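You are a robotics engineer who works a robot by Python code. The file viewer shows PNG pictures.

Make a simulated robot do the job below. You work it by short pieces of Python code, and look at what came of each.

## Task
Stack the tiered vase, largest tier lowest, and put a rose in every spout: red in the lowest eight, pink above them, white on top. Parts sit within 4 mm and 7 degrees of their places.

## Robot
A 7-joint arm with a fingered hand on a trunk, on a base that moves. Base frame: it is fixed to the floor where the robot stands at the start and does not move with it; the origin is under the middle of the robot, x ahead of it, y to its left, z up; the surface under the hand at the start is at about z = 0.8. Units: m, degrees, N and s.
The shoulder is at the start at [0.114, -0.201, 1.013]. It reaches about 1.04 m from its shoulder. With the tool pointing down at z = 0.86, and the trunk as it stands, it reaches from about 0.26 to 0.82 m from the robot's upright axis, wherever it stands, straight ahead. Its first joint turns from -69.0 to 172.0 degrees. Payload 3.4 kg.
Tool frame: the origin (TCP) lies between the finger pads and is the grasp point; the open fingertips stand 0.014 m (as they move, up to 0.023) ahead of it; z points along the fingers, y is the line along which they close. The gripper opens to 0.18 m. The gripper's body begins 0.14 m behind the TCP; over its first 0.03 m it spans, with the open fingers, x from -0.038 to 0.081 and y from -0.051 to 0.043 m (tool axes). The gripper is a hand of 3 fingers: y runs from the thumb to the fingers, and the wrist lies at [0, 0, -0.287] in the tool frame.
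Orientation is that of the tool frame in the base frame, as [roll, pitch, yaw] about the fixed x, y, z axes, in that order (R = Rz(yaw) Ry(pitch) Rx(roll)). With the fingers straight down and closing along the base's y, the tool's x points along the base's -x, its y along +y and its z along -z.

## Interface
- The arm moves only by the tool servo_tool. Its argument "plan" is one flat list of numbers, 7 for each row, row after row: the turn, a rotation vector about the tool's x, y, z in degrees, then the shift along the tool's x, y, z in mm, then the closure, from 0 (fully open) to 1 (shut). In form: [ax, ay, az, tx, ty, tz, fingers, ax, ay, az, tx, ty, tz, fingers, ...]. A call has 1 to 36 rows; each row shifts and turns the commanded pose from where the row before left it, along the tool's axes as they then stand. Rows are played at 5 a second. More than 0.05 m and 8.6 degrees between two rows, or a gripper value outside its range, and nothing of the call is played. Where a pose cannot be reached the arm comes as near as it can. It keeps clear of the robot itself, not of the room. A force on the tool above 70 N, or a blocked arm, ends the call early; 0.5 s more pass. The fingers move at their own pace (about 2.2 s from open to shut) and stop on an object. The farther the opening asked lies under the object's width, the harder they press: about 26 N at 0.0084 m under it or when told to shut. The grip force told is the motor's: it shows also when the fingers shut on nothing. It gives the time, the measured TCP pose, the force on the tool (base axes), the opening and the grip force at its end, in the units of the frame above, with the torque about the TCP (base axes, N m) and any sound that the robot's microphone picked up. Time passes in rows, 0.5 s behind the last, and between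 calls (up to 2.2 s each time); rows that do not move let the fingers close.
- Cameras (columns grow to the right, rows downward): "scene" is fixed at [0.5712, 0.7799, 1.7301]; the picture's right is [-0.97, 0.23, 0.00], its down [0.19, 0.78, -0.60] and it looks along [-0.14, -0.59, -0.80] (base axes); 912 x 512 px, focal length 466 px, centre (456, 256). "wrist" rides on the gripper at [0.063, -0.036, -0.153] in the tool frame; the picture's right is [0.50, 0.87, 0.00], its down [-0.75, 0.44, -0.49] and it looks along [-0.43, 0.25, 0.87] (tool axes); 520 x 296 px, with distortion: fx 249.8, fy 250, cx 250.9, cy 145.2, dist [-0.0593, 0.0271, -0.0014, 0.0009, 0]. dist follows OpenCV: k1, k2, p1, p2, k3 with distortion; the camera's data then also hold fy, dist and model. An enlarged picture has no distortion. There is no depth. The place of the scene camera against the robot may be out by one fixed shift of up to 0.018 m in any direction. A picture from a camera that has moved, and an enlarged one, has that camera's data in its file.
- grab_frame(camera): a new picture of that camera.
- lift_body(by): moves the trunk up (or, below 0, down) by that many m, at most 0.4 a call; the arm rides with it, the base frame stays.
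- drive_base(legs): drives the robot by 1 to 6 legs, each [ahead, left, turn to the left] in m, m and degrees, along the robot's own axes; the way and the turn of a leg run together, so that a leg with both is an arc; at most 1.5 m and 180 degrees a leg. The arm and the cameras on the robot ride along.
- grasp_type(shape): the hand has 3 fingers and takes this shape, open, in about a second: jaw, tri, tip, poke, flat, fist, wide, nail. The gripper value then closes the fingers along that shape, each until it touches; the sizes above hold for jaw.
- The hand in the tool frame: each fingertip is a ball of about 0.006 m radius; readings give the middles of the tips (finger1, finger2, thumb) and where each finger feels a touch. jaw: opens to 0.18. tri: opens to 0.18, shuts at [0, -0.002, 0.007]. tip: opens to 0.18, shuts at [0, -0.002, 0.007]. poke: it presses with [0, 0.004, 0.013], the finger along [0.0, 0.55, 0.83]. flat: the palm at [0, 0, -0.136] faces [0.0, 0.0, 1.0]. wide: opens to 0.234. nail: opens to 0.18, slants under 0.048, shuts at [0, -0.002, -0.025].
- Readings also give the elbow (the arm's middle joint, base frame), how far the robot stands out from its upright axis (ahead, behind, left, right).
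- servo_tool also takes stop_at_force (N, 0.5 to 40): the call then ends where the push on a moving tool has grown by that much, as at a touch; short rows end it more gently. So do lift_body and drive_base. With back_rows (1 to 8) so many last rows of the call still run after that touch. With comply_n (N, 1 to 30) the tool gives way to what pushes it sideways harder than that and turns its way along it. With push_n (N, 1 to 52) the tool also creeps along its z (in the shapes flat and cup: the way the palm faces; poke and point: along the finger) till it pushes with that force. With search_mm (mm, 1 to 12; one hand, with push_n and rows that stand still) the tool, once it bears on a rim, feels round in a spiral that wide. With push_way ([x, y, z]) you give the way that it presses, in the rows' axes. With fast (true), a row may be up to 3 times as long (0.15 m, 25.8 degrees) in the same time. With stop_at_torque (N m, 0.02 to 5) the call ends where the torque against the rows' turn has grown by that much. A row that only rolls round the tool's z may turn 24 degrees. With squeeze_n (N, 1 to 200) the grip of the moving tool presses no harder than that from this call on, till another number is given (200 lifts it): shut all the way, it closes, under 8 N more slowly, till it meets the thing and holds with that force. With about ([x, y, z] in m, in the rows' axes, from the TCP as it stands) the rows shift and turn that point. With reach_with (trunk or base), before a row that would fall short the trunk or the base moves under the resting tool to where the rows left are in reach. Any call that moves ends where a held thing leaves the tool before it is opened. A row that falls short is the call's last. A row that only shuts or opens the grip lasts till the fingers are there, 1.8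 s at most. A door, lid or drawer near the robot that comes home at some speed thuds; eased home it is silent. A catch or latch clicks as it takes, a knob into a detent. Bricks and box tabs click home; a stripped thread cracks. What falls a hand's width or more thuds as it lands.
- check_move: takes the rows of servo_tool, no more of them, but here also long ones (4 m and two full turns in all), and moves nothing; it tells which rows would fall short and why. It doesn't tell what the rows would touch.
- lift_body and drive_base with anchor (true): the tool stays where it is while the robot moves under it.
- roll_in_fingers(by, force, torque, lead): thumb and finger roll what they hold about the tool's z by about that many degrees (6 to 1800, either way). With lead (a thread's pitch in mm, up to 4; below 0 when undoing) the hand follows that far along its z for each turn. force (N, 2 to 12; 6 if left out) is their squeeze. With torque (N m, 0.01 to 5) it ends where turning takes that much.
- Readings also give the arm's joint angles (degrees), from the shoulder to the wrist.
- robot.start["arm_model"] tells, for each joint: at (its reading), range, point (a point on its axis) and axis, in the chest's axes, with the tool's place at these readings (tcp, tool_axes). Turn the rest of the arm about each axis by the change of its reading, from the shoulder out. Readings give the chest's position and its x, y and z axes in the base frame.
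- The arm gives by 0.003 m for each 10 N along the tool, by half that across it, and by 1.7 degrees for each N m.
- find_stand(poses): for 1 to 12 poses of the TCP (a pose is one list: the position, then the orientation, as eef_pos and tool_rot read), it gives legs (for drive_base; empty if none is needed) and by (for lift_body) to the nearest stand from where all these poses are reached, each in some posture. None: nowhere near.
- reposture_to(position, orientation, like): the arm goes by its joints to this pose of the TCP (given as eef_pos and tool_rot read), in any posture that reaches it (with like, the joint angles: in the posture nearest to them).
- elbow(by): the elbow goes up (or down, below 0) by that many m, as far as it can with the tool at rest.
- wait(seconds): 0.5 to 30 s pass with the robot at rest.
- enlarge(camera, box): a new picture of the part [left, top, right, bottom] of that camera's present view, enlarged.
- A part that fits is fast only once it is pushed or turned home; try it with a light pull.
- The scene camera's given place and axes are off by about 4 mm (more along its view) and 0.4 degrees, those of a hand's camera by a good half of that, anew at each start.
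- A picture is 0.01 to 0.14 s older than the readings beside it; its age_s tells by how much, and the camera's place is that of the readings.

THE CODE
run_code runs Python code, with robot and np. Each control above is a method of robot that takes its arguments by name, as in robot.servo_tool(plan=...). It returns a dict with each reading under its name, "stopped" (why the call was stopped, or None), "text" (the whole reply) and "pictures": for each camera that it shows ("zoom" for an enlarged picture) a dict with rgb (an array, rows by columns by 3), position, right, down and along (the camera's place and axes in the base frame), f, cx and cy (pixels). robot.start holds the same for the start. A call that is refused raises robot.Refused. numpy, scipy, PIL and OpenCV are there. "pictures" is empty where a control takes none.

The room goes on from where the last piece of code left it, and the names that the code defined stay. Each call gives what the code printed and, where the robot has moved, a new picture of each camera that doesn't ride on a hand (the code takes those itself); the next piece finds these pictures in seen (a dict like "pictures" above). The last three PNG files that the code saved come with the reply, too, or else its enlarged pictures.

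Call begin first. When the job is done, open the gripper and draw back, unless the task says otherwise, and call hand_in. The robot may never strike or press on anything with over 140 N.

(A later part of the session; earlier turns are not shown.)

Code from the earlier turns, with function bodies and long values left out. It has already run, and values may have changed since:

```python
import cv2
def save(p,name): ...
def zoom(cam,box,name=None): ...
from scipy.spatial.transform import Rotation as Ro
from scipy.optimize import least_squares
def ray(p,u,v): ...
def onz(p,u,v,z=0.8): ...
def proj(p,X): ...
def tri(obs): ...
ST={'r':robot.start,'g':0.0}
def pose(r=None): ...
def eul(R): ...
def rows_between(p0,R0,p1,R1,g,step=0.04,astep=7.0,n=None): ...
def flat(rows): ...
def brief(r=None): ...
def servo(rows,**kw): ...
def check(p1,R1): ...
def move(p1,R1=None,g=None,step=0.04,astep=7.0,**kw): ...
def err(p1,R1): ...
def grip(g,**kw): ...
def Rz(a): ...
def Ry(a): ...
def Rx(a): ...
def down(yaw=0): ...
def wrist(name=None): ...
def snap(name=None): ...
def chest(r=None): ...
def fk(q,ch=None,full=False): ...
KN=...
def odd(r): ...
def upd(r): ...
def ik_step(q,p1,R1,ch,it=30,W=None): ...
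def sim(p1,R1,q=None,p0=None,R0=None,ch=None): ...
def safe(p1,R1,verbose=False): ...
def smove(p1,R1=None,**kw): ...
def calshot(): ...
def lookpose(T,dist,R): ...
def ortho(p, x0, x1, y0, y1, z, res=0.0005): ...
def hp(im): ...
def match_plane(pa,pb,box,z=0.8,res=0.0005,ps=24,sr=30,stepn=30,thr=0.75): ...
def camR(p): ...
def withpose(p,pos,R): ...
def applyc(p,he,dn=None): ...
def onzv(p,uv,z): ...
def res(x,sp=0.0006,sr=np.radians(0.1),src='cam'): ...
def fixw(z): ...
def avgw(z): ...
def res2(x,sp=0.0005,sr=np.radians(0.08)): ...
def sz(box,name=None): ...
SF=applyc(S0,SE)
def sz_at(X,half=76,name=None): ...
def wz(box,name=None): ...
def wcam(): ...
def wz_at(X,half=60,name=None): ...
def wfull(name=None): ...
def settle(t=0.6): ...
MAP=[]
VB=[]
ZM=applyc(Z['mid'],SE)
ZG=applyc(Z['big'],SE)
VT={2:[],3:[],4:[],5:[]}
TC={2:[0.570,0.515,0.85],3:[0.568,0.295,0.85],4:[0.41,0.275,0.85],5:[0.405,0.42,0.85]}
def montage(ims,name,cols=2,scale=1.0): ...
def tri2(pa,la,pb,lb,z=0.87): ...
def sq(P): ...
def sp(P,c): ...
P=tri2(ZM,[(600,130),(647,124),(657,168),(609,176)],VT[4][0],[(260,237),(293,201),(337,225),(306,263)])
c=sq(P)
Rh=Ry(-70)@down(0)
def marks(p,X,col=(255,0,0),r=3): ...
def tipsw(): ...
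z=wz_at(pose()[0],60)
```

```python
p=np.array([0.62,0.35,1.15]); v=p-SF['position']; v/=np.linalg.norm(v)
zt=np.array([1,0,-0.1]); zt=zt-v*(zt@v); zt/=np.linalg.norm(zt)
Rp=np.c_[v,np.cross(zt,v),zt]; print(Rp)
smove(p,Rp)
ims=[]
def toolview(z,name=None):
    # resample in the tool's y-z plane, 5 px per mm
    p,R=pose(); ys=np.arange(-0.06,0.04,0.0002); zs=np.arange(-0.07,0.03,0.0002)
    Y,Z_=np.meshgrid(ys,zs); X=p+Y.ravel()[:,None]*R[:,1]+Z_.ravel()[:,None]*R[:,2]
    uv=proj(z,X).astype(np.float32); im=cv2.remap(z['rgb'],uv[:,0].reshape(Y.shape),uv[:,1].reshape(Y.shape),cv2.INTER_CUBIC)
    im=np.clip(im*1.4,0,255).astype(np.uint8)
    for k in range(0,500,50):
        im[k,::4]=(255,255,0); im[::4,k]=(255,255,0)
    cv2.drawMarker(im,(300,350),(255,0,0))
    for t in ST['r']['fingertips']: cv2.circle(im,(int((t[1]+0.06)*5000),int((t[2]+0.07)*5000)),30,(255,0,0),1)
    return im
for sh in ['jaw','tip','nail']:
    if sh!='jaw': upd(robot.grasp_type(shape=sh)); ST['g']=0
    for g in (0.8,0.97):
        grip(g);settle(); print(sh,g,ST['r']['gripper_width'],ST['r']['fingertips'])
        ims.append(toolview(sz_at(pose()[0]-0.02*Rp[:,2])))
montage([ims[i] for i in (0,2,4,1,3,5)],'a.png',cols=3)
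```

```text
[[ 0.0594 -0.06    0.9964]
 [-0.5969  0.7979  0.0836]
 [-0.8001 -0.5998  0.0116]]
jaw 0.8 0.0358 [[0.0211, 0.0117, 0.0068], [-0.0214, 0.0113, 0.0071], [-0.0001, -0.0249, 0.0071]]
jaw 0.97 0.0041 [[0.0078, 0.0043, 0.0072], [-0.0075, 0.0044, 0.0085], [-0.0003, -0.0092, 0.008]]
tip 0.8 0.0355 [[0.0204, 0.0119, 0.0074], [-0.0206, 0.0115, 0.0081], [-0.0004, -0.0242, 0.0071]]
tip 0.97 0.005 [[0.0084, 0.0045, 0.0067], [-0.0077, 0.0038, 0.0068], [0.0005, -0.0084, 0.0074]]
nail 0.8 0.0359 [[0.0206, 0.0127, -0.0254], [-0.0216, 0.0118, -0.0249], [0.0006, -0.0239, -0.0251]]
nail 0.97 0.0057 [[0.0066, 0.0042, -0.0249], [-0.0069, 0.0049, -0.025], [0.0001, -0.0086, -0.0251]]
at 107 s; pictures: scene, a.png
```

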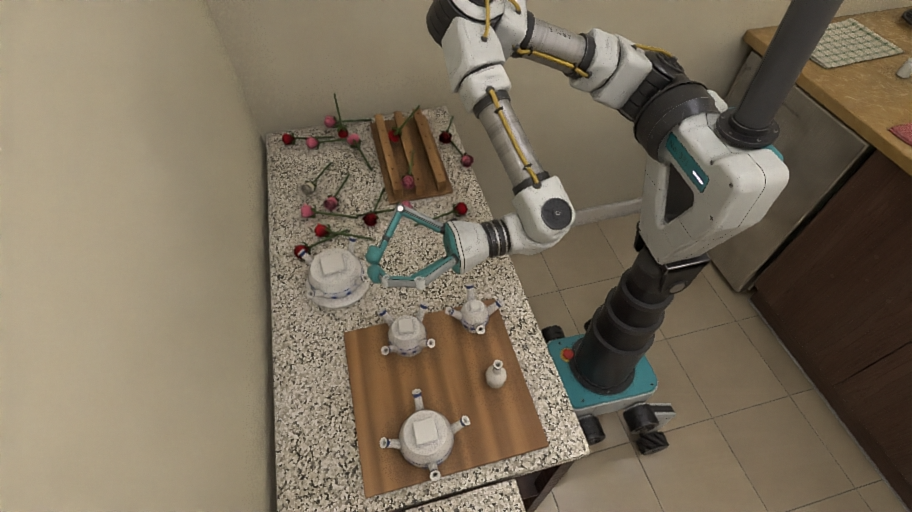

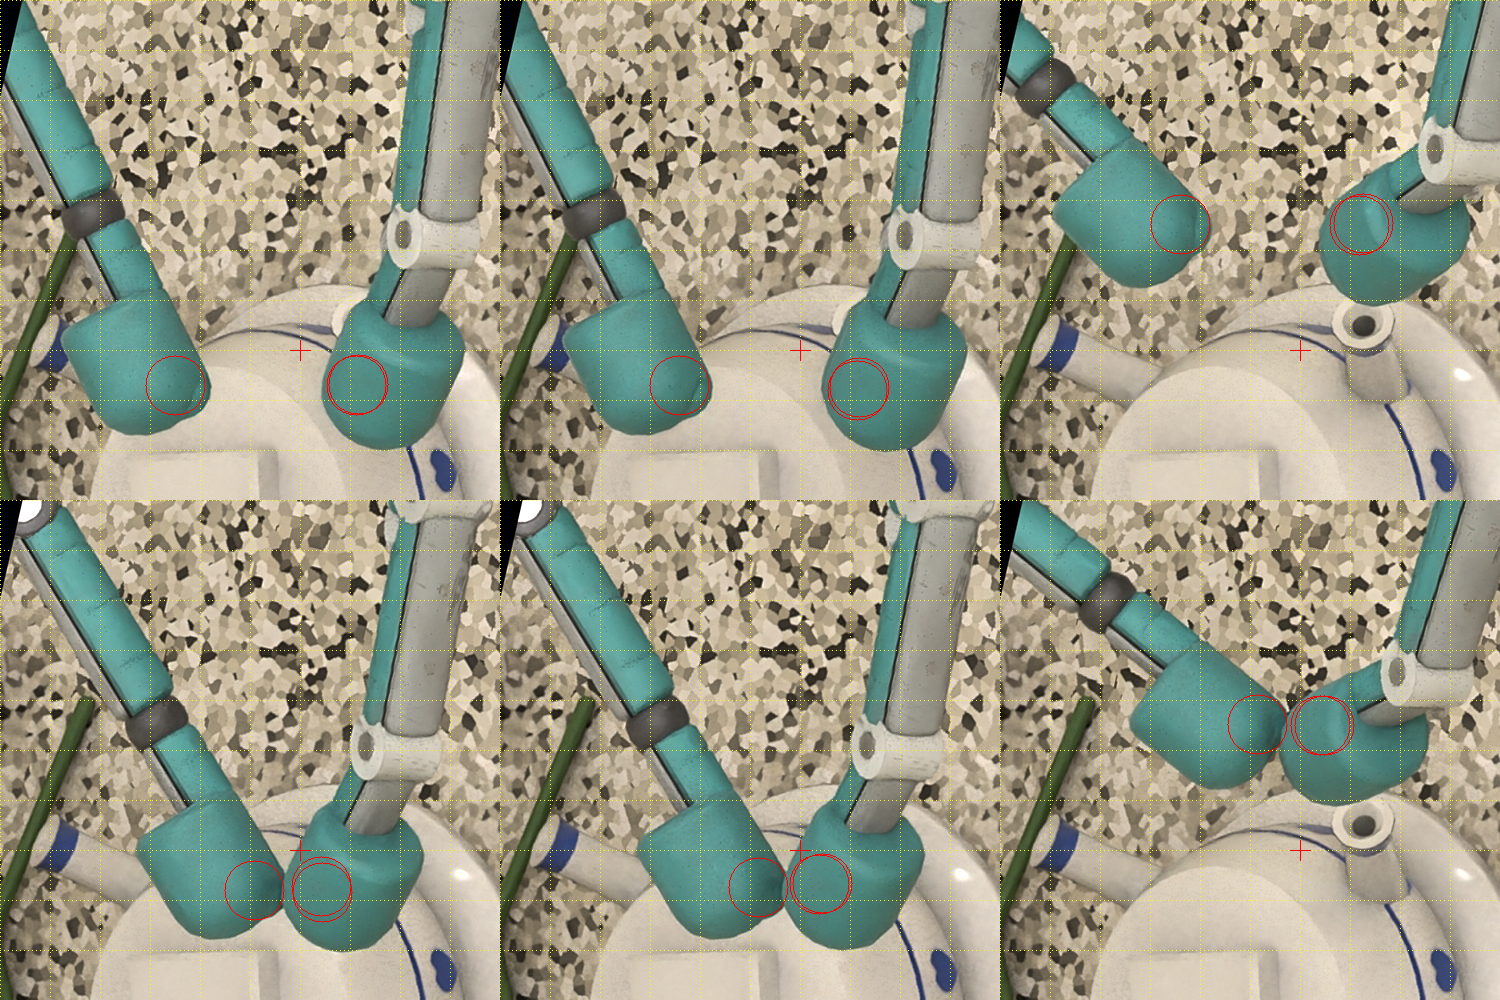

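```python
upd(robot.grasp_type(shape='jaw')); ST['g']=0
grip(0.85)
smove([0.5,0.1,1.05],down(0))
smove([0.48,0.08,0.84],down(0)); settle(); brief()
def fine(p1,R1,tol=0.0008,n=3,**kw):
    for i in range(n):
        e,a=err(p1,R1)
        if np.linalg.norm(e)<tol*1000 and np.linalg.norm(a)<0.35: break
        move(p1,R1,**kw)
    return err(p1,R1)
print(fine([0.48,0.08,0.83],down(0)))
for i in range(10):
    r=servo([[0,0,0,0,0,2,ST['g']]],stop_at_force=2.0); print(r['eef_pos'],r['contact_force'],r['fingertips'])
    if r['stopped'] or r['contact_force'][2]>2.5: break
print(r['text'])
z=sz_at(pose()[0],76,'a.png')
```

```text
pos [0.4819 0.0783 0.8406] rot [-179.9, 0.3, 179.9] F [-0.5, 0.9, -0.1] w 0.0277 gf 0.1 stop None
(array([-0.3,  1.1,  1.6]), array([-0.1002, -0.1999, -0.1002]))
[0.4784, 0.0815, 0.8284] [0.5, 0.0, -0.7] [[0.0167, 0.0095, 0.007], [-0.0169, 0.0089, 0.0071], [-0.0005, -0.0198, 0.0087]]
[0.4781, 0.081, 0.8265] [1.1, -0.6, -0.2] [[0.0167, 0.0095, 0.007], [-0.0169, 0.0089, 0.0071], [-0.0005, -0.0198, 0.0087]]
[0.479, 0.0804, 0.8249] [-0.2, -0.1, 0.0] [[0.0167, 0.0095, 0.007], [-0.0169, 0.0089, 0.0071], [-0.0005, -0.0198, 0.0087]]
[0.4791, 0.0807, 0.8228] [0.6, -0.1, -0.6] [[0.0167, 0.0095, 0.007], [-0.0169, 0.0089, 0.0071], [-0.0005, -0.0198, 0.0087]]
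[0.4779, 0.0809, 0.8203] [-0.1, -0.5, 0.0] [[0.0167, 0.0095, 0.007], [-0.0169, 0.0089, 0.0071], [-0.0005, -0.0198, 0.0087]]
[0.4804, 0.0809, 0.8183] [-0.6, -0.6, -0.2] [[0.0167, 0.0095, 0.007], [-0.0169, 0.0089, 0.0071], [-0.0005, -0.0198, 0.0087]]
[0.477, 0.0815, 0.8161] [0.4, 0.8, -0.5] [[0.0167, 0.0095, 0.007], [-0.0169, 0.0089, 0.0071], [-0.0005, -0.0198, 0.0087]]
  >> touch: [[0.0169, 0.0095, 0.014], -, [0.0005, -0.0213, 0.0139]]
  >> stopped in row 1: the force on the tool changed by as much as was asked; the commanded pose now lies on the row's line, as far along as the tool got
STOPPED: stopped in row 1: the force on the tool changed by as much as was asked; the commanded pose now lies on the row's line, as far along as the tool got
[0.4772, 0.0814, 0.8147] [0.0, 0.1, 0.5] [[0.0167, 0.0095, 0.007], [-0.0169, 0.0089, 0.0071], [-0.0005, -0.0198, 0.0087]]
clock: 124.8
eef_pos: [0.4772, 0.0814, 0.8147]
tool_rot: [-179.9, 0.1, 179.9]
contact_force: [0.0, 0.1, 0.5]
moment: [0.0, 0.0, -0.01]
gripper_width: 0.0278
gripper_force: 0.1
shape: jaw
fingertips: [[0.0167, 0.0095, 0.007], [-0.0169, 0.0089, 0.0071], [-0.0005, -0.0198, 0.0087]]
touch: [[0.0169, 0.0095, 0.014], -, [0.0005, -0.0213, 0.0139]]
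joint angles: [92.4, 54.8, -105.5, 104.3, -95.0, 74.6, 139.8]
elbow: [0.2804, -0.1935, 1.2026]
joints allow a turn about the tool's z of: [30.0, -310.0]
trunk travel left (down, up): [-0.322, 0.221]
robot x, y, heading: [0.0005, 0.3042, -0.7]
stands out: [0.584, 0.268, 0.251, 0.582]
chest position: [0.0203, 0.2988, 1.215]
chest axes: [[0.9983, -0.0101, -0.0577], [0.0104, 0.9999, 0.0047], [0.0576, -0.0053, 0.9983]]
stopped in row 1: the force on the tool changed by as much as was asked; the commanded pose now lies on the row's line, as far along as the tool got
at 125 s; pictures: scene, a.png
```

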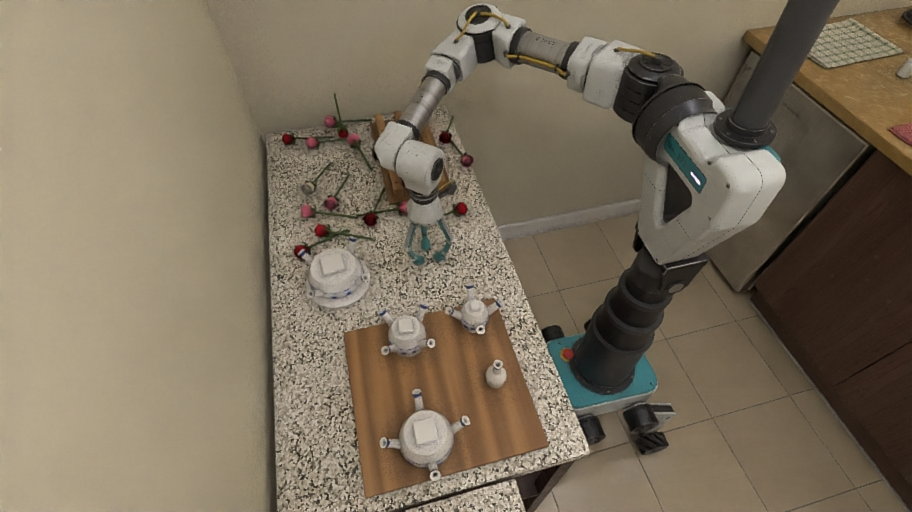

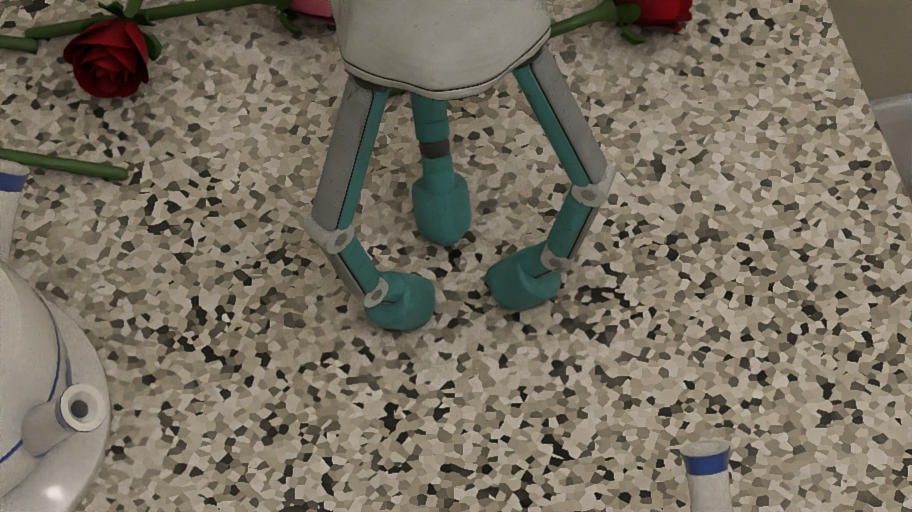

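```python
move([0.48,0.08,0.95],down(0))
def sqpts(c,side,yaw,z):
    return np.array([[c[0],c[1],0]+Rz(yaw)@np.array([sx*side/2,sy*side/2,z]) for sx,sy in [(1,1),(-1,1),(-1,-1),(1,-1),(1,1)]])
def circ(c,r,z,n=60):
    a=np.linspace(0,2*np.pi,n); return np.c_[c[0]+r*np.cos(a),c[1]+r*np.sin(a),np.full(n,z)]
def draw(p,polys,sc=2.0,crop=None,cols=[(255,0,0),(0,200,0),(0,0,255),(255,0,255),(255,160,0)],gain=1.0):
    im=cv2.resize(np.clip(p['rgb']*gain,0,255).astype(np.uint8),None,fx=sc,fy=sc,interpolation=cv2.INTER_CUBIC)
    for k,P in enumerate(polys):
        uv=(proj(p,P)+0.5)*sc-0.5
        if len(uv)==1: cv2.drawMarker(im,tuple(int(round(a)) for a in uv[0]),cols[k%len(cols)],markerSize=10)
        else: cv2.polylines(im,[np.round(uv*16).astype(np.int32)],False,cols[k%len(cols)],1,cv2.LINE_AA,4)
    if crop: im=im[int(crop[1]*sc):int(crop[3]*sc),int(crop[0]*sc):int(crop[2]*sc)]
    return im
TI={1:dict(c=(0.702,0.108),yaw=7.1,zt=0.874,s=0.047),2:dict(c=(0.5678,0.5233),yaw=1.9,zt=0.8816,s=0.0367),3:dict(c=(0.5667,0.3071),yaw=-3.2,zt=0.8816,s=0.0275),4:dict(c=(0.416,0.2938),yaw=-2.4,zt=0.8820,s=0.018)}
ims=[]
for k,p,rt,rb in [(1,VB[0],0.047,0.058),(2,VT[2][0],0.037,0.048),(3,VT[3][0],0.028,0.038),(4,VT[4][0],0.019,0.028)]:
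    t=TI[k]
    ims.append(draw(p,[sqpts(t['c'],t['s'],t['yaw'],t['zt']),sqpts(t['c'],t['s']+0.003,t['yaw'],t['zt']-0.012),circ(t['c'],rt,t['zt']-0.012),circ(t['c'],rb,t['zt']-0.043)],sc=2,crop=(100,0,420,295)))
montage(ims,'a.png')
```

```text
at 126 s; pictures: scene, a.png
```

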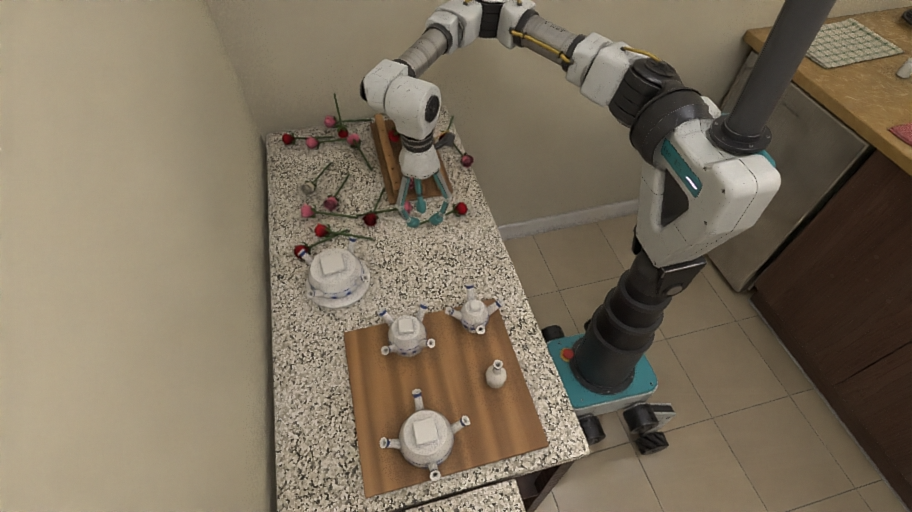

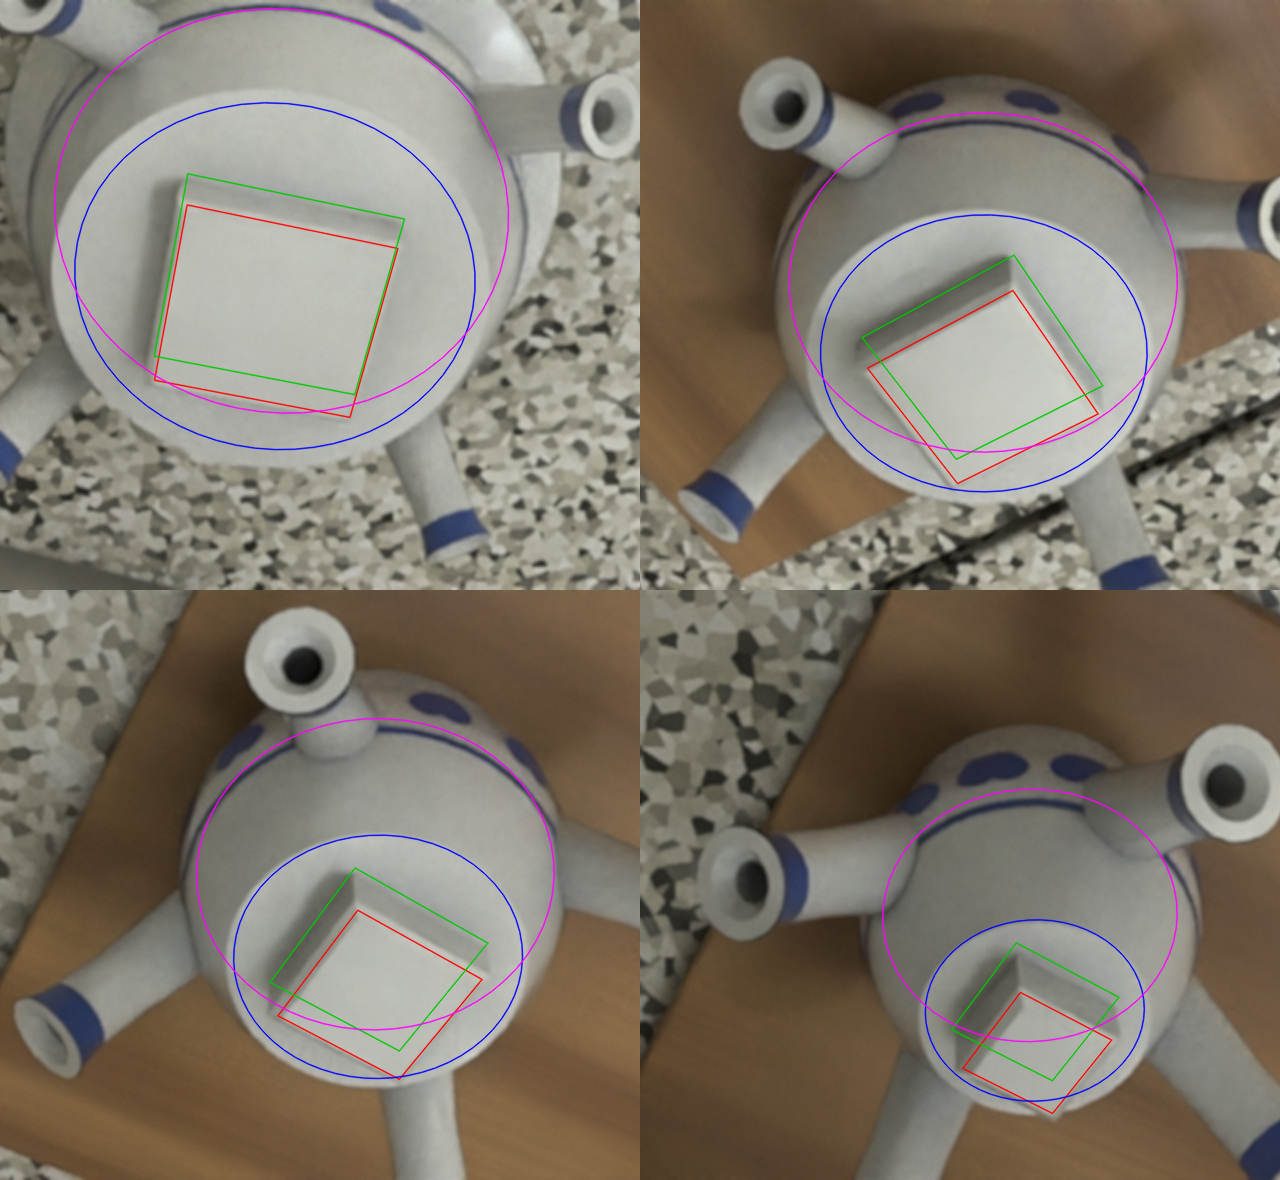

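```python
def mpose(r=None):
    r=r or ST['r']
    return np.array(r['eef_pos'],float), Ro.from_euler('xyz',r['tool_rot'],degrees=True).as_matrix()
F={'p':mpose()[0],'R':mpose()[1],'vp':0.8**2,'vr':0.12**2,'last':None}
def pose(r=None): return F['p'].copy(),F['R'].copy()
def fupd(r,reset=False):
    p,R=mpose(r); key=tuple(r['eef_pos'])
    if reset: F.update(p=p,R=R,vp=0.8**2,vr=0.12**2,last=key); return
    if key==F['last']: return
    F['last']=key
    if np.linalg.norm(p-F['p'])>0.004: F['vp']+=4
    k=F['vp']/(F['vp']+0.8**2); F['p']=F['p']+k*(p-F['p']); F['vp']*=1-k
    dv=Ro.from_matrix(R@F['R'].T).as_rotvec()
    if np.degrees(np.linalg.norm(dv))>0.6: F['vr']+=0.3
    k=F['vr']/(F['vr']+0.12**2); F['R']=Ro.from_rotvec(k*dv).as_matrix()@F['R']; F['vr']*=1-k
QUIET=['touch']
def odd(r):
    for l in r['text'].split('\n'):
        if not l.startswith(KN+tuple(QUIET)): print('  >>',l)
def upd(r,reset=True):
    if 'eef_pos' in r: ST['r']=r; odd(r); fupd(r,reset)
    return r
def settle(t=0.6):
    F['vp']+=0.1; return upd(robot.wait(seconds=t),False)
def servo(rows,**kw):
    r=None
    for i in range(0,len(rows),36):
        rr=rows[i:i+36]
        r=robot.servo_tool(plan=flat(rr),**kw); ST['g']=rr[-1][6]
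        d=0;a=0
        for x in rr:
            F['p']=F['p']+F['R']@np.array(x[3:6])/1000; F['R']=F['R']@Ro.from_rotvec(np.radians(x[:3])).as_matrix()
            d+=np.linalg.norm(x[3:6]); a+=np.linalg.norm(x[:3])
        F['vp']+=(0.015*d+0.04*a)**2+0.02; F['vr']+=(0.002*d+0.01*a)**2+0.0005
        upd(r,reset=bool(r['stopped']) or 'fell short' in r['text'] or 'fall short' in r['text'] or any(k in kw for k in ('push_n','comply_n','about','reach_with')))
        if r['stopped']: break
    return r
def fine(p1,R1,tol=0.0005,n=4,**kw):
    for i in range(n):
        e,a=err(p1,R1)
        if i>0 and np.linalg.norm(e)<tol*1000 and np.linalg.norm(a)<0.25 and F['vp']<0.3: break
        r=move(p1,R1,**kw)
        if r['stopped']: break
    return err(p1,R1)
def gw(wd): return float(np.clip(1-wd/0.18,0,1))
t=TI[2]; R=down(t['yaw'])
smove([0.52,0.3,0.98],R); smove([*t['c'],0.96],R,g=gw(0.066)); print(fine([*t['c'],0.91],R)); settle(); brief()
w=wz_at([*t['c'],0.88],130); s=sz_at([*t['c'],0.88])
pol=[sqpts(t['c'],t['s'],t['yaw'],t['zt'])]
save(draw(w,pol),'a.png'); save(draw(s,pol,1),'b.png'); print(ST['r']['joint angles'])
```

```text
(array([ 0.307 , -0.1842, -0.1535]), array([ 0.001 , -0.0305, -0.0611]))
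pos [0.5687 0.5228 0.9095] rot [-180.0, 0.1, -178.3] F [-0.5, 0.0, 0.5] w 0.0662 gf 0.1 stop None
[98.8, -11.2, -103.2, 49.3, -76.9, 82.6, 146.7]
at 134 s; pictures: scene, a.png, b.png
```

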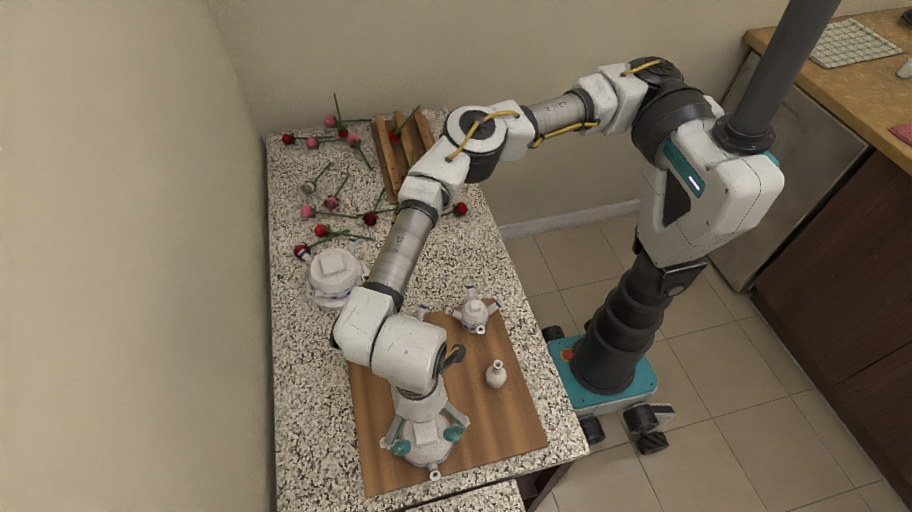

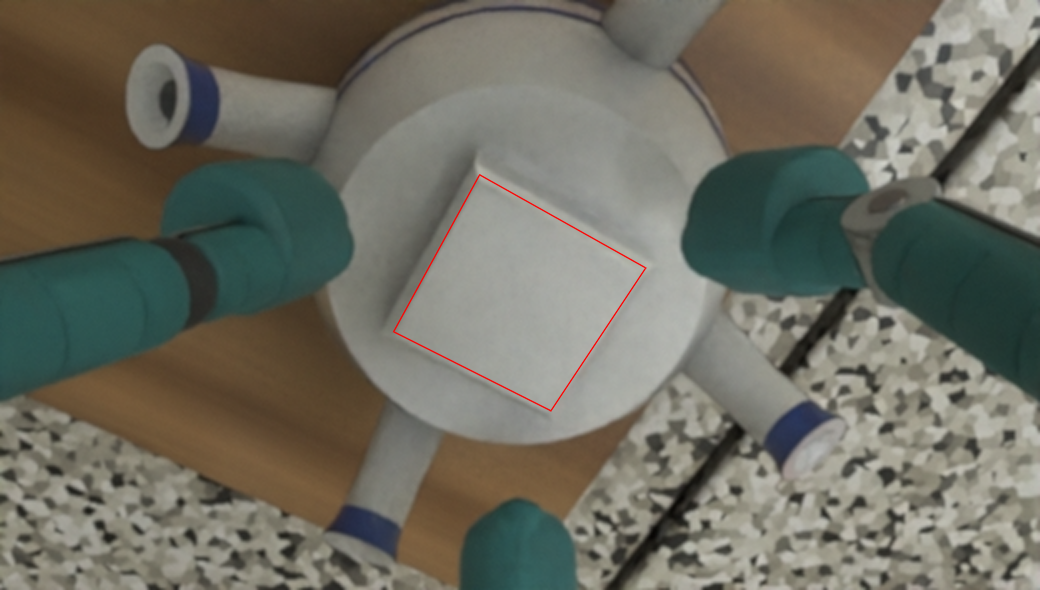

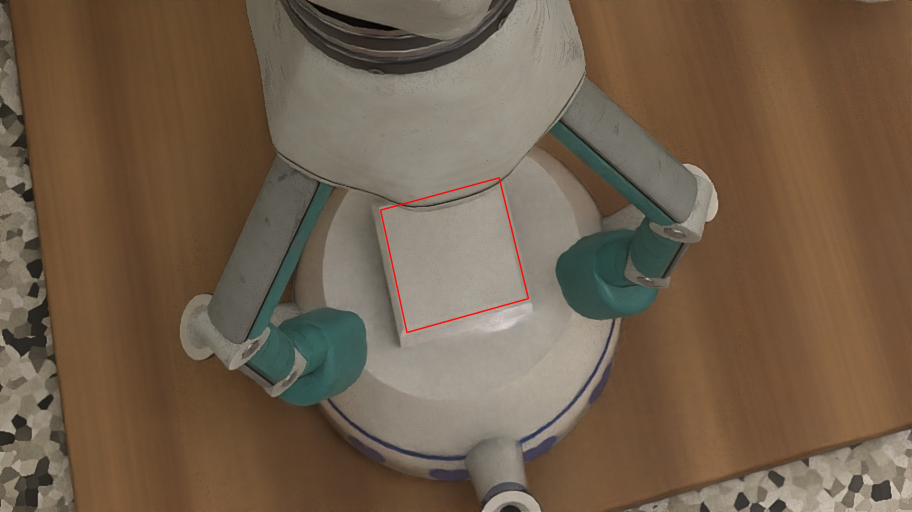

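```python
def tip_info():
    r=ST['r']; print(' tips',np.round(np.array(r['fingertips'])*1000,1).tolist(),'touch',r.get('touch'),'w',r['gripper_width'],'gf',r['gripper_force'])
def touchdown(dmax,f=2.0,step=2.0,way=(0,0,1)):
    n=int(np.ceil(dmax*1000/step)); way=np.array(way,float)
    return servo([[0,0,0,*(way*step),ST['g']]]*n,stop_at_force=f)
grip(gw(0.058)); move([*t['c'],0.892],R)
r=touchdown(0.012,2.0,1.0); brief(); tip_info()
```

```text
>> stopped in row 8: the force on the tool changed by as much as was asked; the commanded pose now lies on the row's line, as far along as the tool got
pos [0.5683 0.5232 0.8867] rot [179.9, -0.2, -177.9] F [0.1, -0.5, 1.7] w 0.0578 gf 0.0 stop stopped in row 8: the force on the tool changed by as much as was asked; the commanded pose now lies on the row's line, as far along as the tool got
 tips [[30.0, 18.2, 8.1], [-31.1, 17.5, 8.0], [-0.1, -34.4, 7.0]] touch [[0.0317, 0.0168, 0.0153], [-0.0317, 0.0169, 0.0151], None] w 0.0578 gf 0.0
at 138 s; pictures: scene
```

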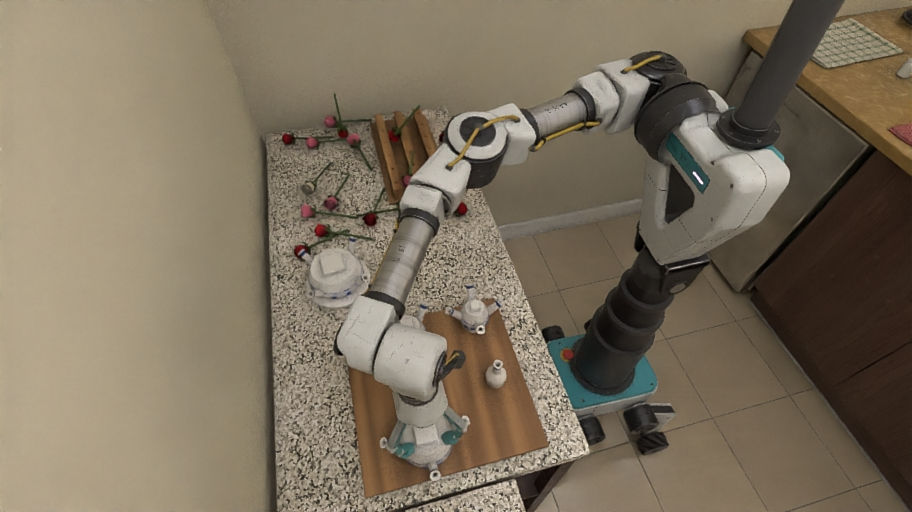

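```python
r=servo([[0,0,0,0,0,0.5,ST['g']]])
r=grip(1.0,squeeze_n=15); brief(); tip_info()
settle(1.0); brief(); tip_info()
w=wz_at([*t['c'],0.88],130); s=sz_at([*t['c'],0.88])
save(draw(w,pol),'a.png'); save(draw(s,pol,1),'b.png')
```

```text
pos [0.567  0.5231 0.886 ] rot [179.8, -0.1, -177.9] F [0.4, -0.7, 1.8] w 0.0415 gf 15.5 stop None
 tips [[22.8, 12.2, 7.2], [-23.8, 13.1, 7.4], [0.1, -24.3, 5.8]] touch [[0.0197, 0.0115, 0.0081], [-0.0206, 0.0132, 0.0072], [0.0002, -0.0199, 0.0066]] w 0.0415 gf 15.5
pos [0.567  0.5231 0.886 ] rot [179.8, -0.1, -177.9] F [0.1, -1.6, 1.7] w 0.0415 gf 15.0 stop None
 tips [[23.4, 13.7, 7.0], [-23.8, 13.1, 7.4], [0.1, -24.3, 5.8]] touch [[0.02, 0.0129, 0.0071], [-0.0208, 0.0128, 0.0066], [-0.0001, -0.0203, 0.006]] w 0.0415 gf 15.0
at 141 s; pictures: scene, a.png, b.png
```

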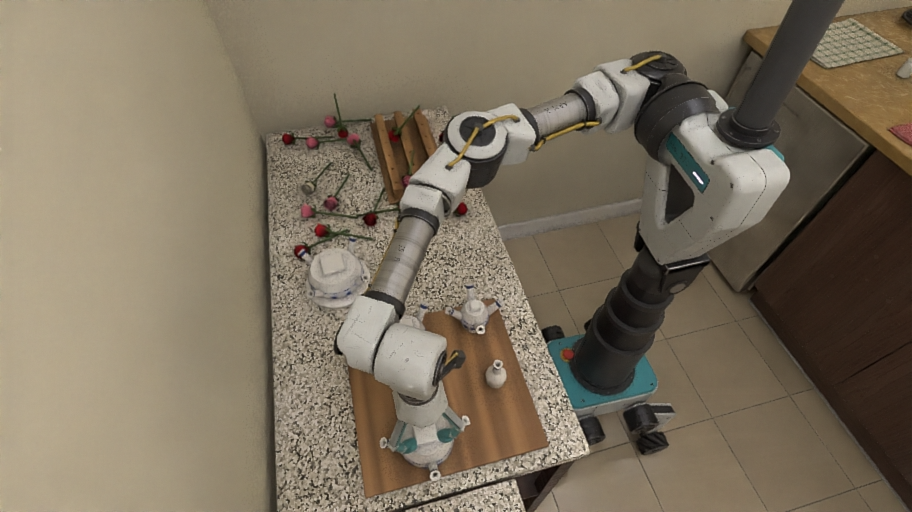

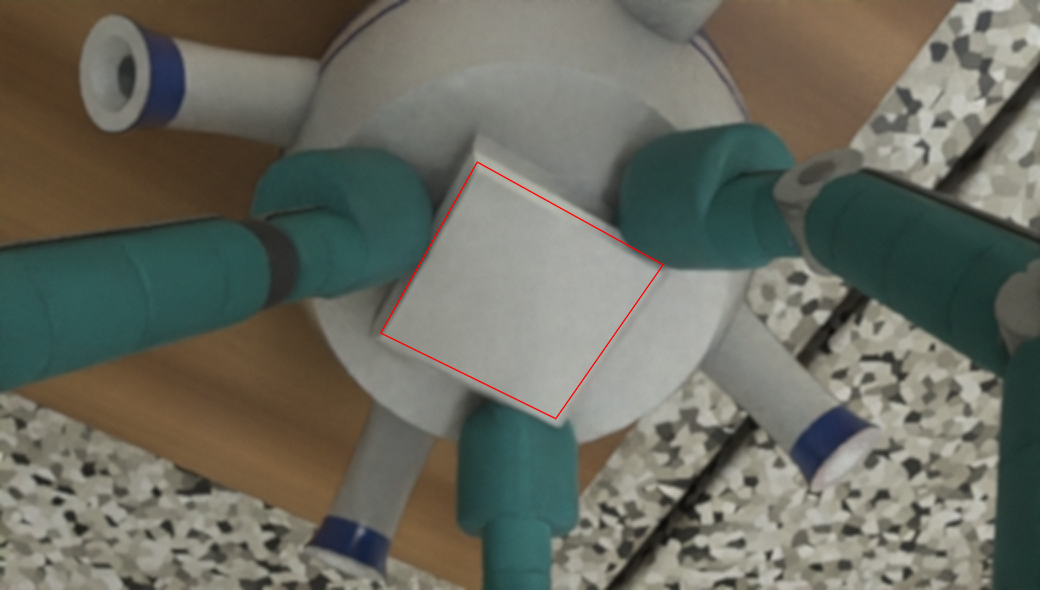

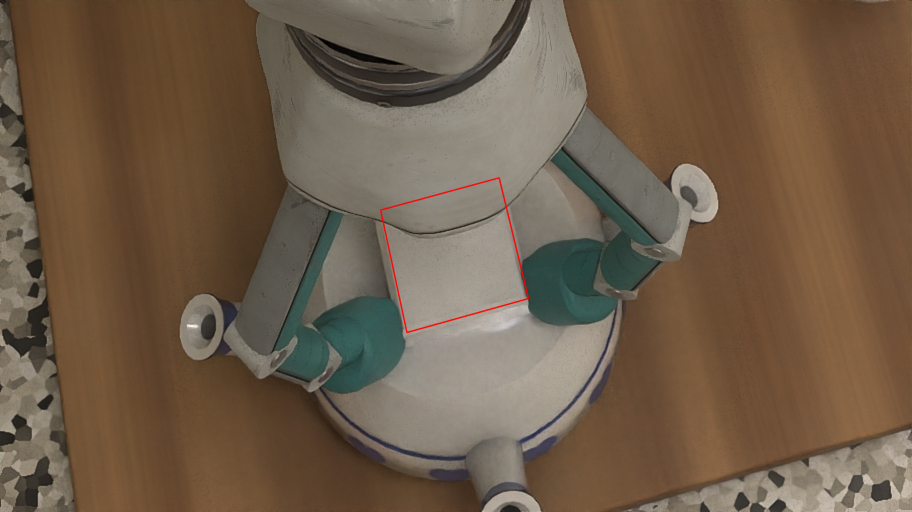

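```python
G2=pose()
r=servo([[0,0,0,0,0,-2,1]]*4,squeeze_n=20); r=settle(1.5); print(r.get('mean force')); brief(); tip_info()
r=settle(3); print(r.get('mean force')); tip_info()
w2=wz_at(pose()[0]-[0,0,0.006],130)
montage([w,w2],'a.png')
t1=TI[1]; R1=down(t1['yaw']); print(safe([*t1['c'],0.99],R1,True))
```

```text
[-0.17, -0.1, -4.07]
pos [0.5698 0.5235 0.8921] rot [179.9, -0.2, -177.9] F [0.0, 0.0, -4.0] w 0.0395 gf 20.0 stop None
 tips [[22.8, 14.0, 7.4], [-22.8, 13.9, 7.2], [-0.4, -19.3, 5.1]] touch [[0.0203, 0.0142, 0.0073], [-0.0196, 0.0141, 0.0072], [0.0009, -0.0146, 0.0052]] w 0.0395 gf 20.0
[-0.06, -0.17, -3.83]
 tips [[23.7, 14.5, 7.9], [-22.8, 13.9, 7.2], [-0.4, -19.3, 5.1]] touch [[0.0199, 0.0148, 0.007], [-0.0201, 0.0138, 0.0069], [0.0004, -0.0146, 0.0053]] w 0.0391 gf 19.8
safe? True q [ 103.   28. -103.   51.  -78.   89.  104.] E 0.0 ymin -0.051 xmax 0.702 | every row is in reach
True
at 147 s; pictures: scene, a.png
```

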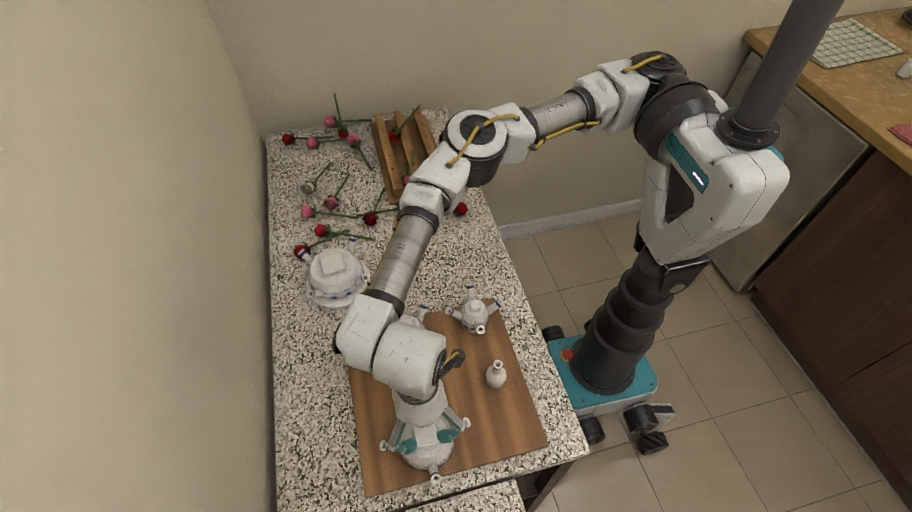

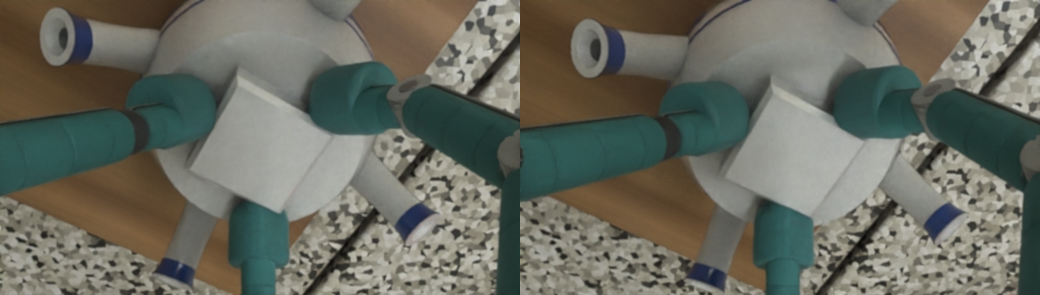

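```python
box=[130,60,390,208]
wa=wz(box); r=settle(10); print(r.get('mean force')); tip_info(); wb=wz(box)
def shift(a,b,rect):
    x0,y0,x1,y1=rect
    A=cv2.cvtColor(a['rgb'],cv2.COLOR_RGB2GRAY).astype(np.float32);B=cv2.cvtColor(b['rgb'],cv2.COLOR_RGB2GRAY).astype(np.float32)
    W=np.array([[1,0,x0],[0,1,y0]],np.float32)
    cc,W=cv2.findTransformECC(A[y0:y1,x0:x1],B,W,cv2.MOTION_TRANSLATION,(3,100,1e-5),None,3)
    return (W[:,2]-[x0,y0]).round(2),round(cc,3)
s=sz_at([*t['c'],0.88],90)
save(draw(wb,[]),'a.png'); save(s,'b.png')
print(shift(wa,wb,(230,75,330,200)))
```

```text
[0.06, 0.05, -3.89]
 tips [[22.1, 14.2, 6.3], [-22.8, 13.9, 7.2], [0.0, -19.1, 5.6]] touch [[0.0195, 0.0138, 0.0074], [-0.02, 0.0146, 0.0073], [-0.0006, -0.0147, 0.0063]] w 0.038 gf 20.2
(array([-0.2 , -0.05]), 0.998)
at 157 s; pictures: scene, a.png, b.png
```

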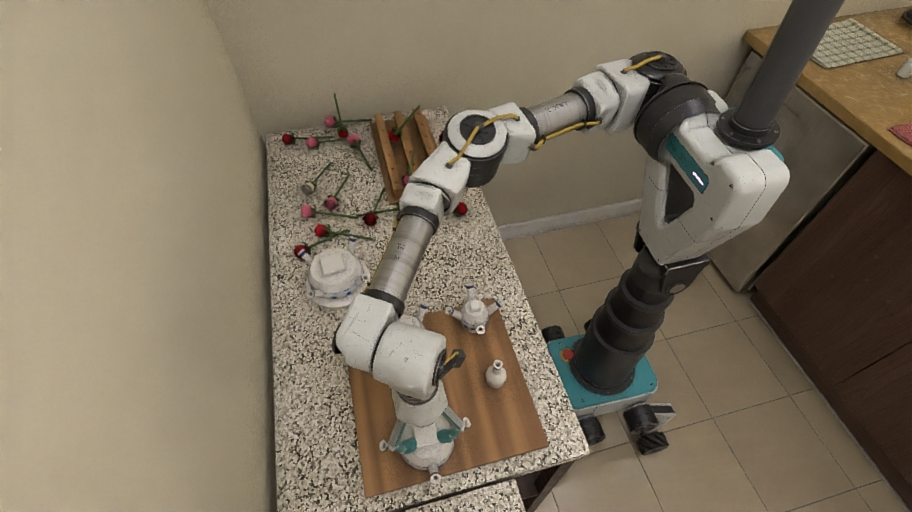

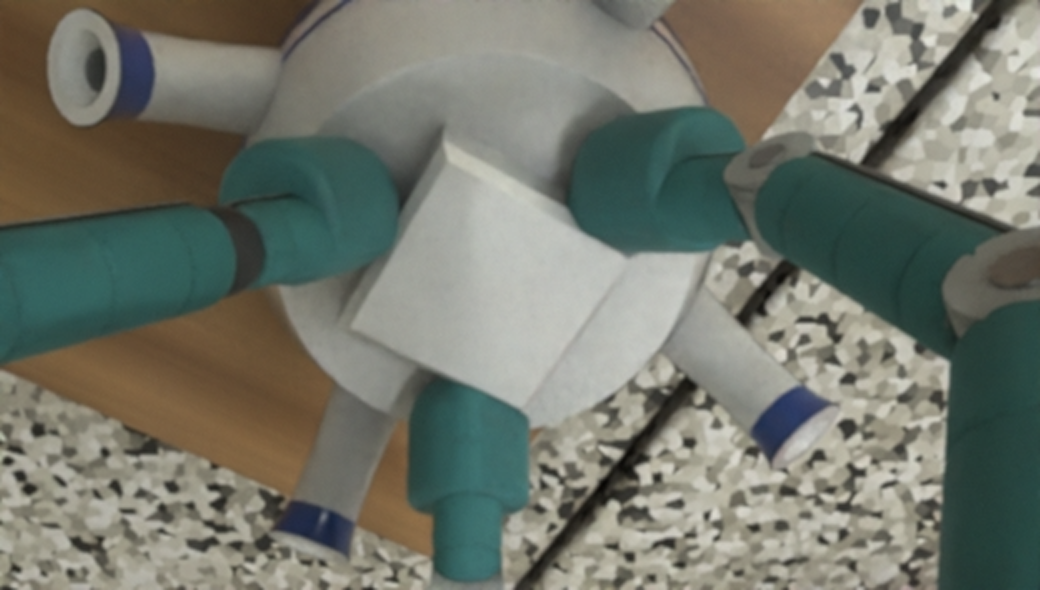

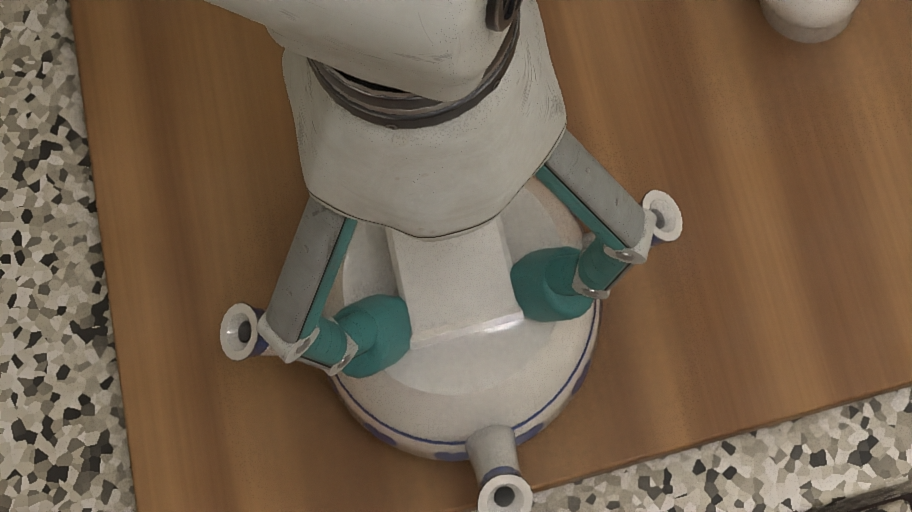

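```python
SPR={1:0.086,2:0.0757,3:0.0655,4:0.056}; SPA={1:45,2:0,3:45,4:0}; PS={1:0.047,2:0.037,3:0.0275,4:0.018}
def tier_pts(k):
    a=np.radians(SPA[k]+90*np.arange(4))
    return np.c_[SPR[k]*np.cos(a),SPR[k]*np.sin(a),np.full(4,-0.0057)], sqpts((0,0),PS[k],0,0)[:4]
def fit_tier(k,c0,R0,obs,prior_tilt=5.0):
    # obs: (picture,'m' or 'p',u,v); frame origin at the peg's top centre
    mo,pg=tier_pts(k); A=[]
    for p,kind,u,v in obs:
        P=mo if kind=='m' else pg
        i=np.argmin(np.linalg.norm(proj(p,P@R0.T+c0)-[u,v],axis=1)); A.append((p,P[i],np.array([u,v],float)))
    def f(x):
        R=Ro.from_rotvec(x[3:]).as_matrix()@R0; o=[]
        for p,P,uv in A:
            X=R@P+x[:3]; o.append((proj(p,X)[0]-uv)/p['f']*np.linalg.norm(X-p['position'])*1000)
        return np.r_[np.concatenate(o),np.degrees(x[3:5])/prior_tilt*0.5]
    s=least_squares(f,np.r_[c0,0,0,0],x_scale=[1e-3]*3+[1e-2]*3)
    R=Ro.from_rotvec(s.x[3:]).as_matrix()@R0
    print('centre',s.x[:3],'rpy',eul(R).round(1),'res mm',s.fun[:-2].round(1))
    return s.x[:3],R
obs=[(s,'m',238,331),(s,'m',662,216),(s,'m',505,496)]+[(wb,'m',u/2,v/2) for u,v in [(84,67),(809,436),(311,546)]]+[(wb,'p',u/2,v/2) for u,v in [(448,163),(525,407),(355,328)]]
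c2,R2=fit_tier(2,np.array([0.568,0.528,0.887]),Rz(2),obs)
p,R=pose(); HP=R.T@(c2-p); HR=R.T@R2; print(HP*1000, p)
def tier_poly(k,c,R):
    mo,pg=tier_pts(k); rt={1:0.051,2:0.0405,3:0.030,4:0.020}[k]
    return [np.r_[pg,pg[:1]]@R.T+c,circ((0,0),rt,-0.010)@R.T+c]+[[R@m+c] for m in mo]
save(draw(wb,tier_poly(2,c2,R2)),'a.png'); save(draw(s,tier_poly(2,c2,R2),1),'b.png')
```

```text
centre [0.5688 0.5295 0.8896] rpy [-2.   0.8  1.7] res mm [ 0.4  0.3  0.5 -0.8  0.2  2.  -0.5  0.3 -0.2  0.7 -0.2  0.3  0.2 -1.3 -0.3  0.1 -1.2 -0.5]
[0.2508 6.0367 3.1163] [0.5693 0.5234 0.8927]
at 157 s; pictures: a.png, b.png
```

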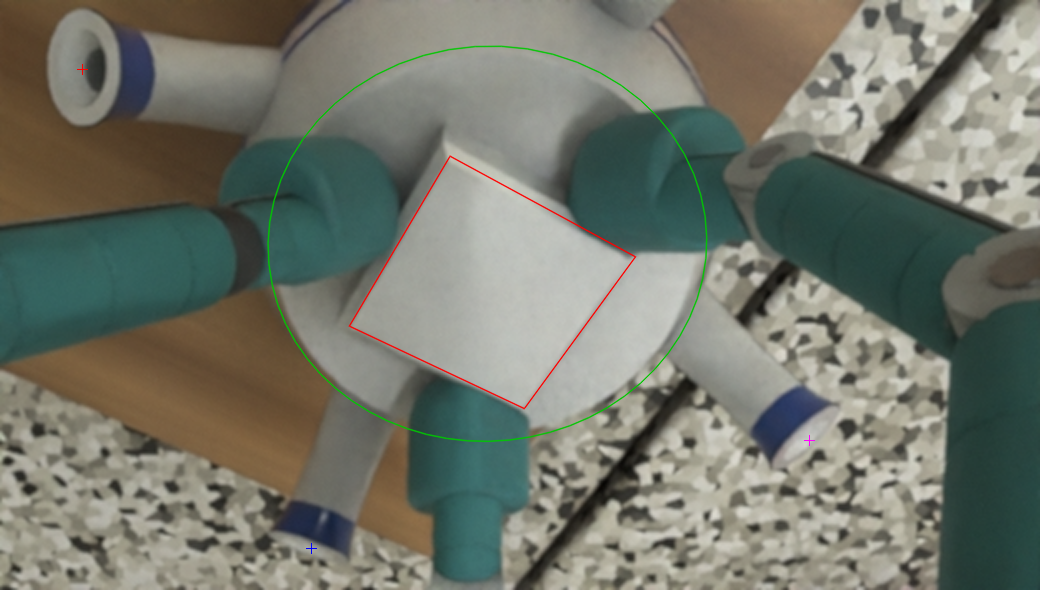

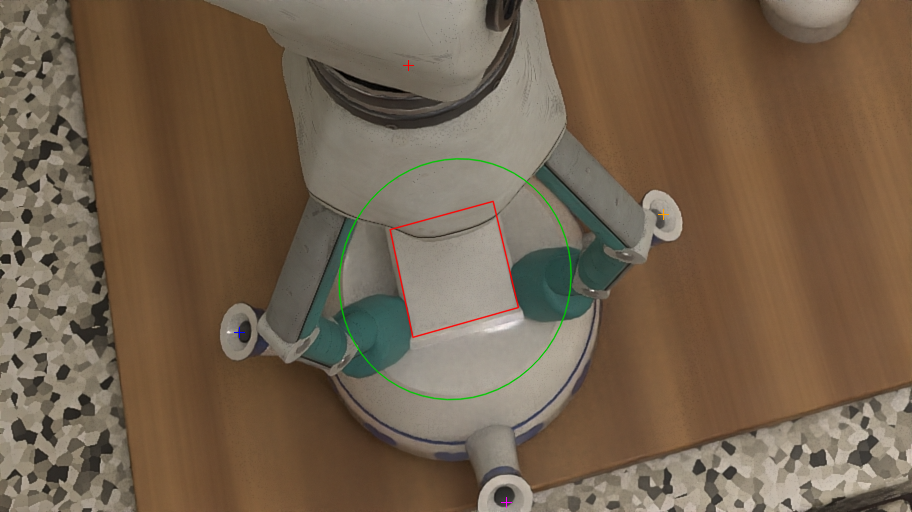

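```python
def tool_for(c,Rt,HP,HR):
    R=Rt@HR.T; return np.array(c)-R@HP,R
p,R=pose()
move(p+[0,0,0.10],R,step=0.012)
pt,Rt=tool_for([*t1['c'],0.99],Rz(t1['yaw']),HP,HR)
smove(pt,Rt,step=0.02); tip_info()
pt,Rt=tool_for([*t1['c'],0.954],Rz(t1['yaw']),HP,HR)
move(pt,Rt,step=0.008); print(fine(pt,Rt)); settle(1); brief()
wc=wz(box); print(shift(wa,wc,(230,75,330,200)))
s=sz_at([*t1['c'],0.92],90)
p,R=pose()
pol=tier_poly(2,p+R@HP,R@HR)+tier_poly(1,np.array([*t1['c'],0.874]),Rz(t1['yaw']))[2:]
save(draw(s,pol,1.5),'a.png'); wd=wz([90,20,430,213]); save(draw(wd,pol,2),'b.png')
```

```text
tips [[22.1, 14.2, 6.3], [-22.8, 13.9, 7.2], [0.0, -19.1, 5.6]] touch [[0.0204, 0.0138, 0.0063], [-0.0195, 0.0146, 0.0071], [-0.0006, -0.0145, 0.007]] w 0.0375 gf 19.6
(array([ 0.0736, -0.0918,  0.1169]), array([ 0.0217, -0.0416, -0.0198]))
pos [0.703  0.1016 0.9568] rot [177.9, 0.8, -172.6] F [-0.1, -0.6, -4.0] w 0.0375 gf 19.8 stop None
(array([-1.59, -0.81]), 0.979)
at 169 s; pictures: scene, a.png, b.png
```

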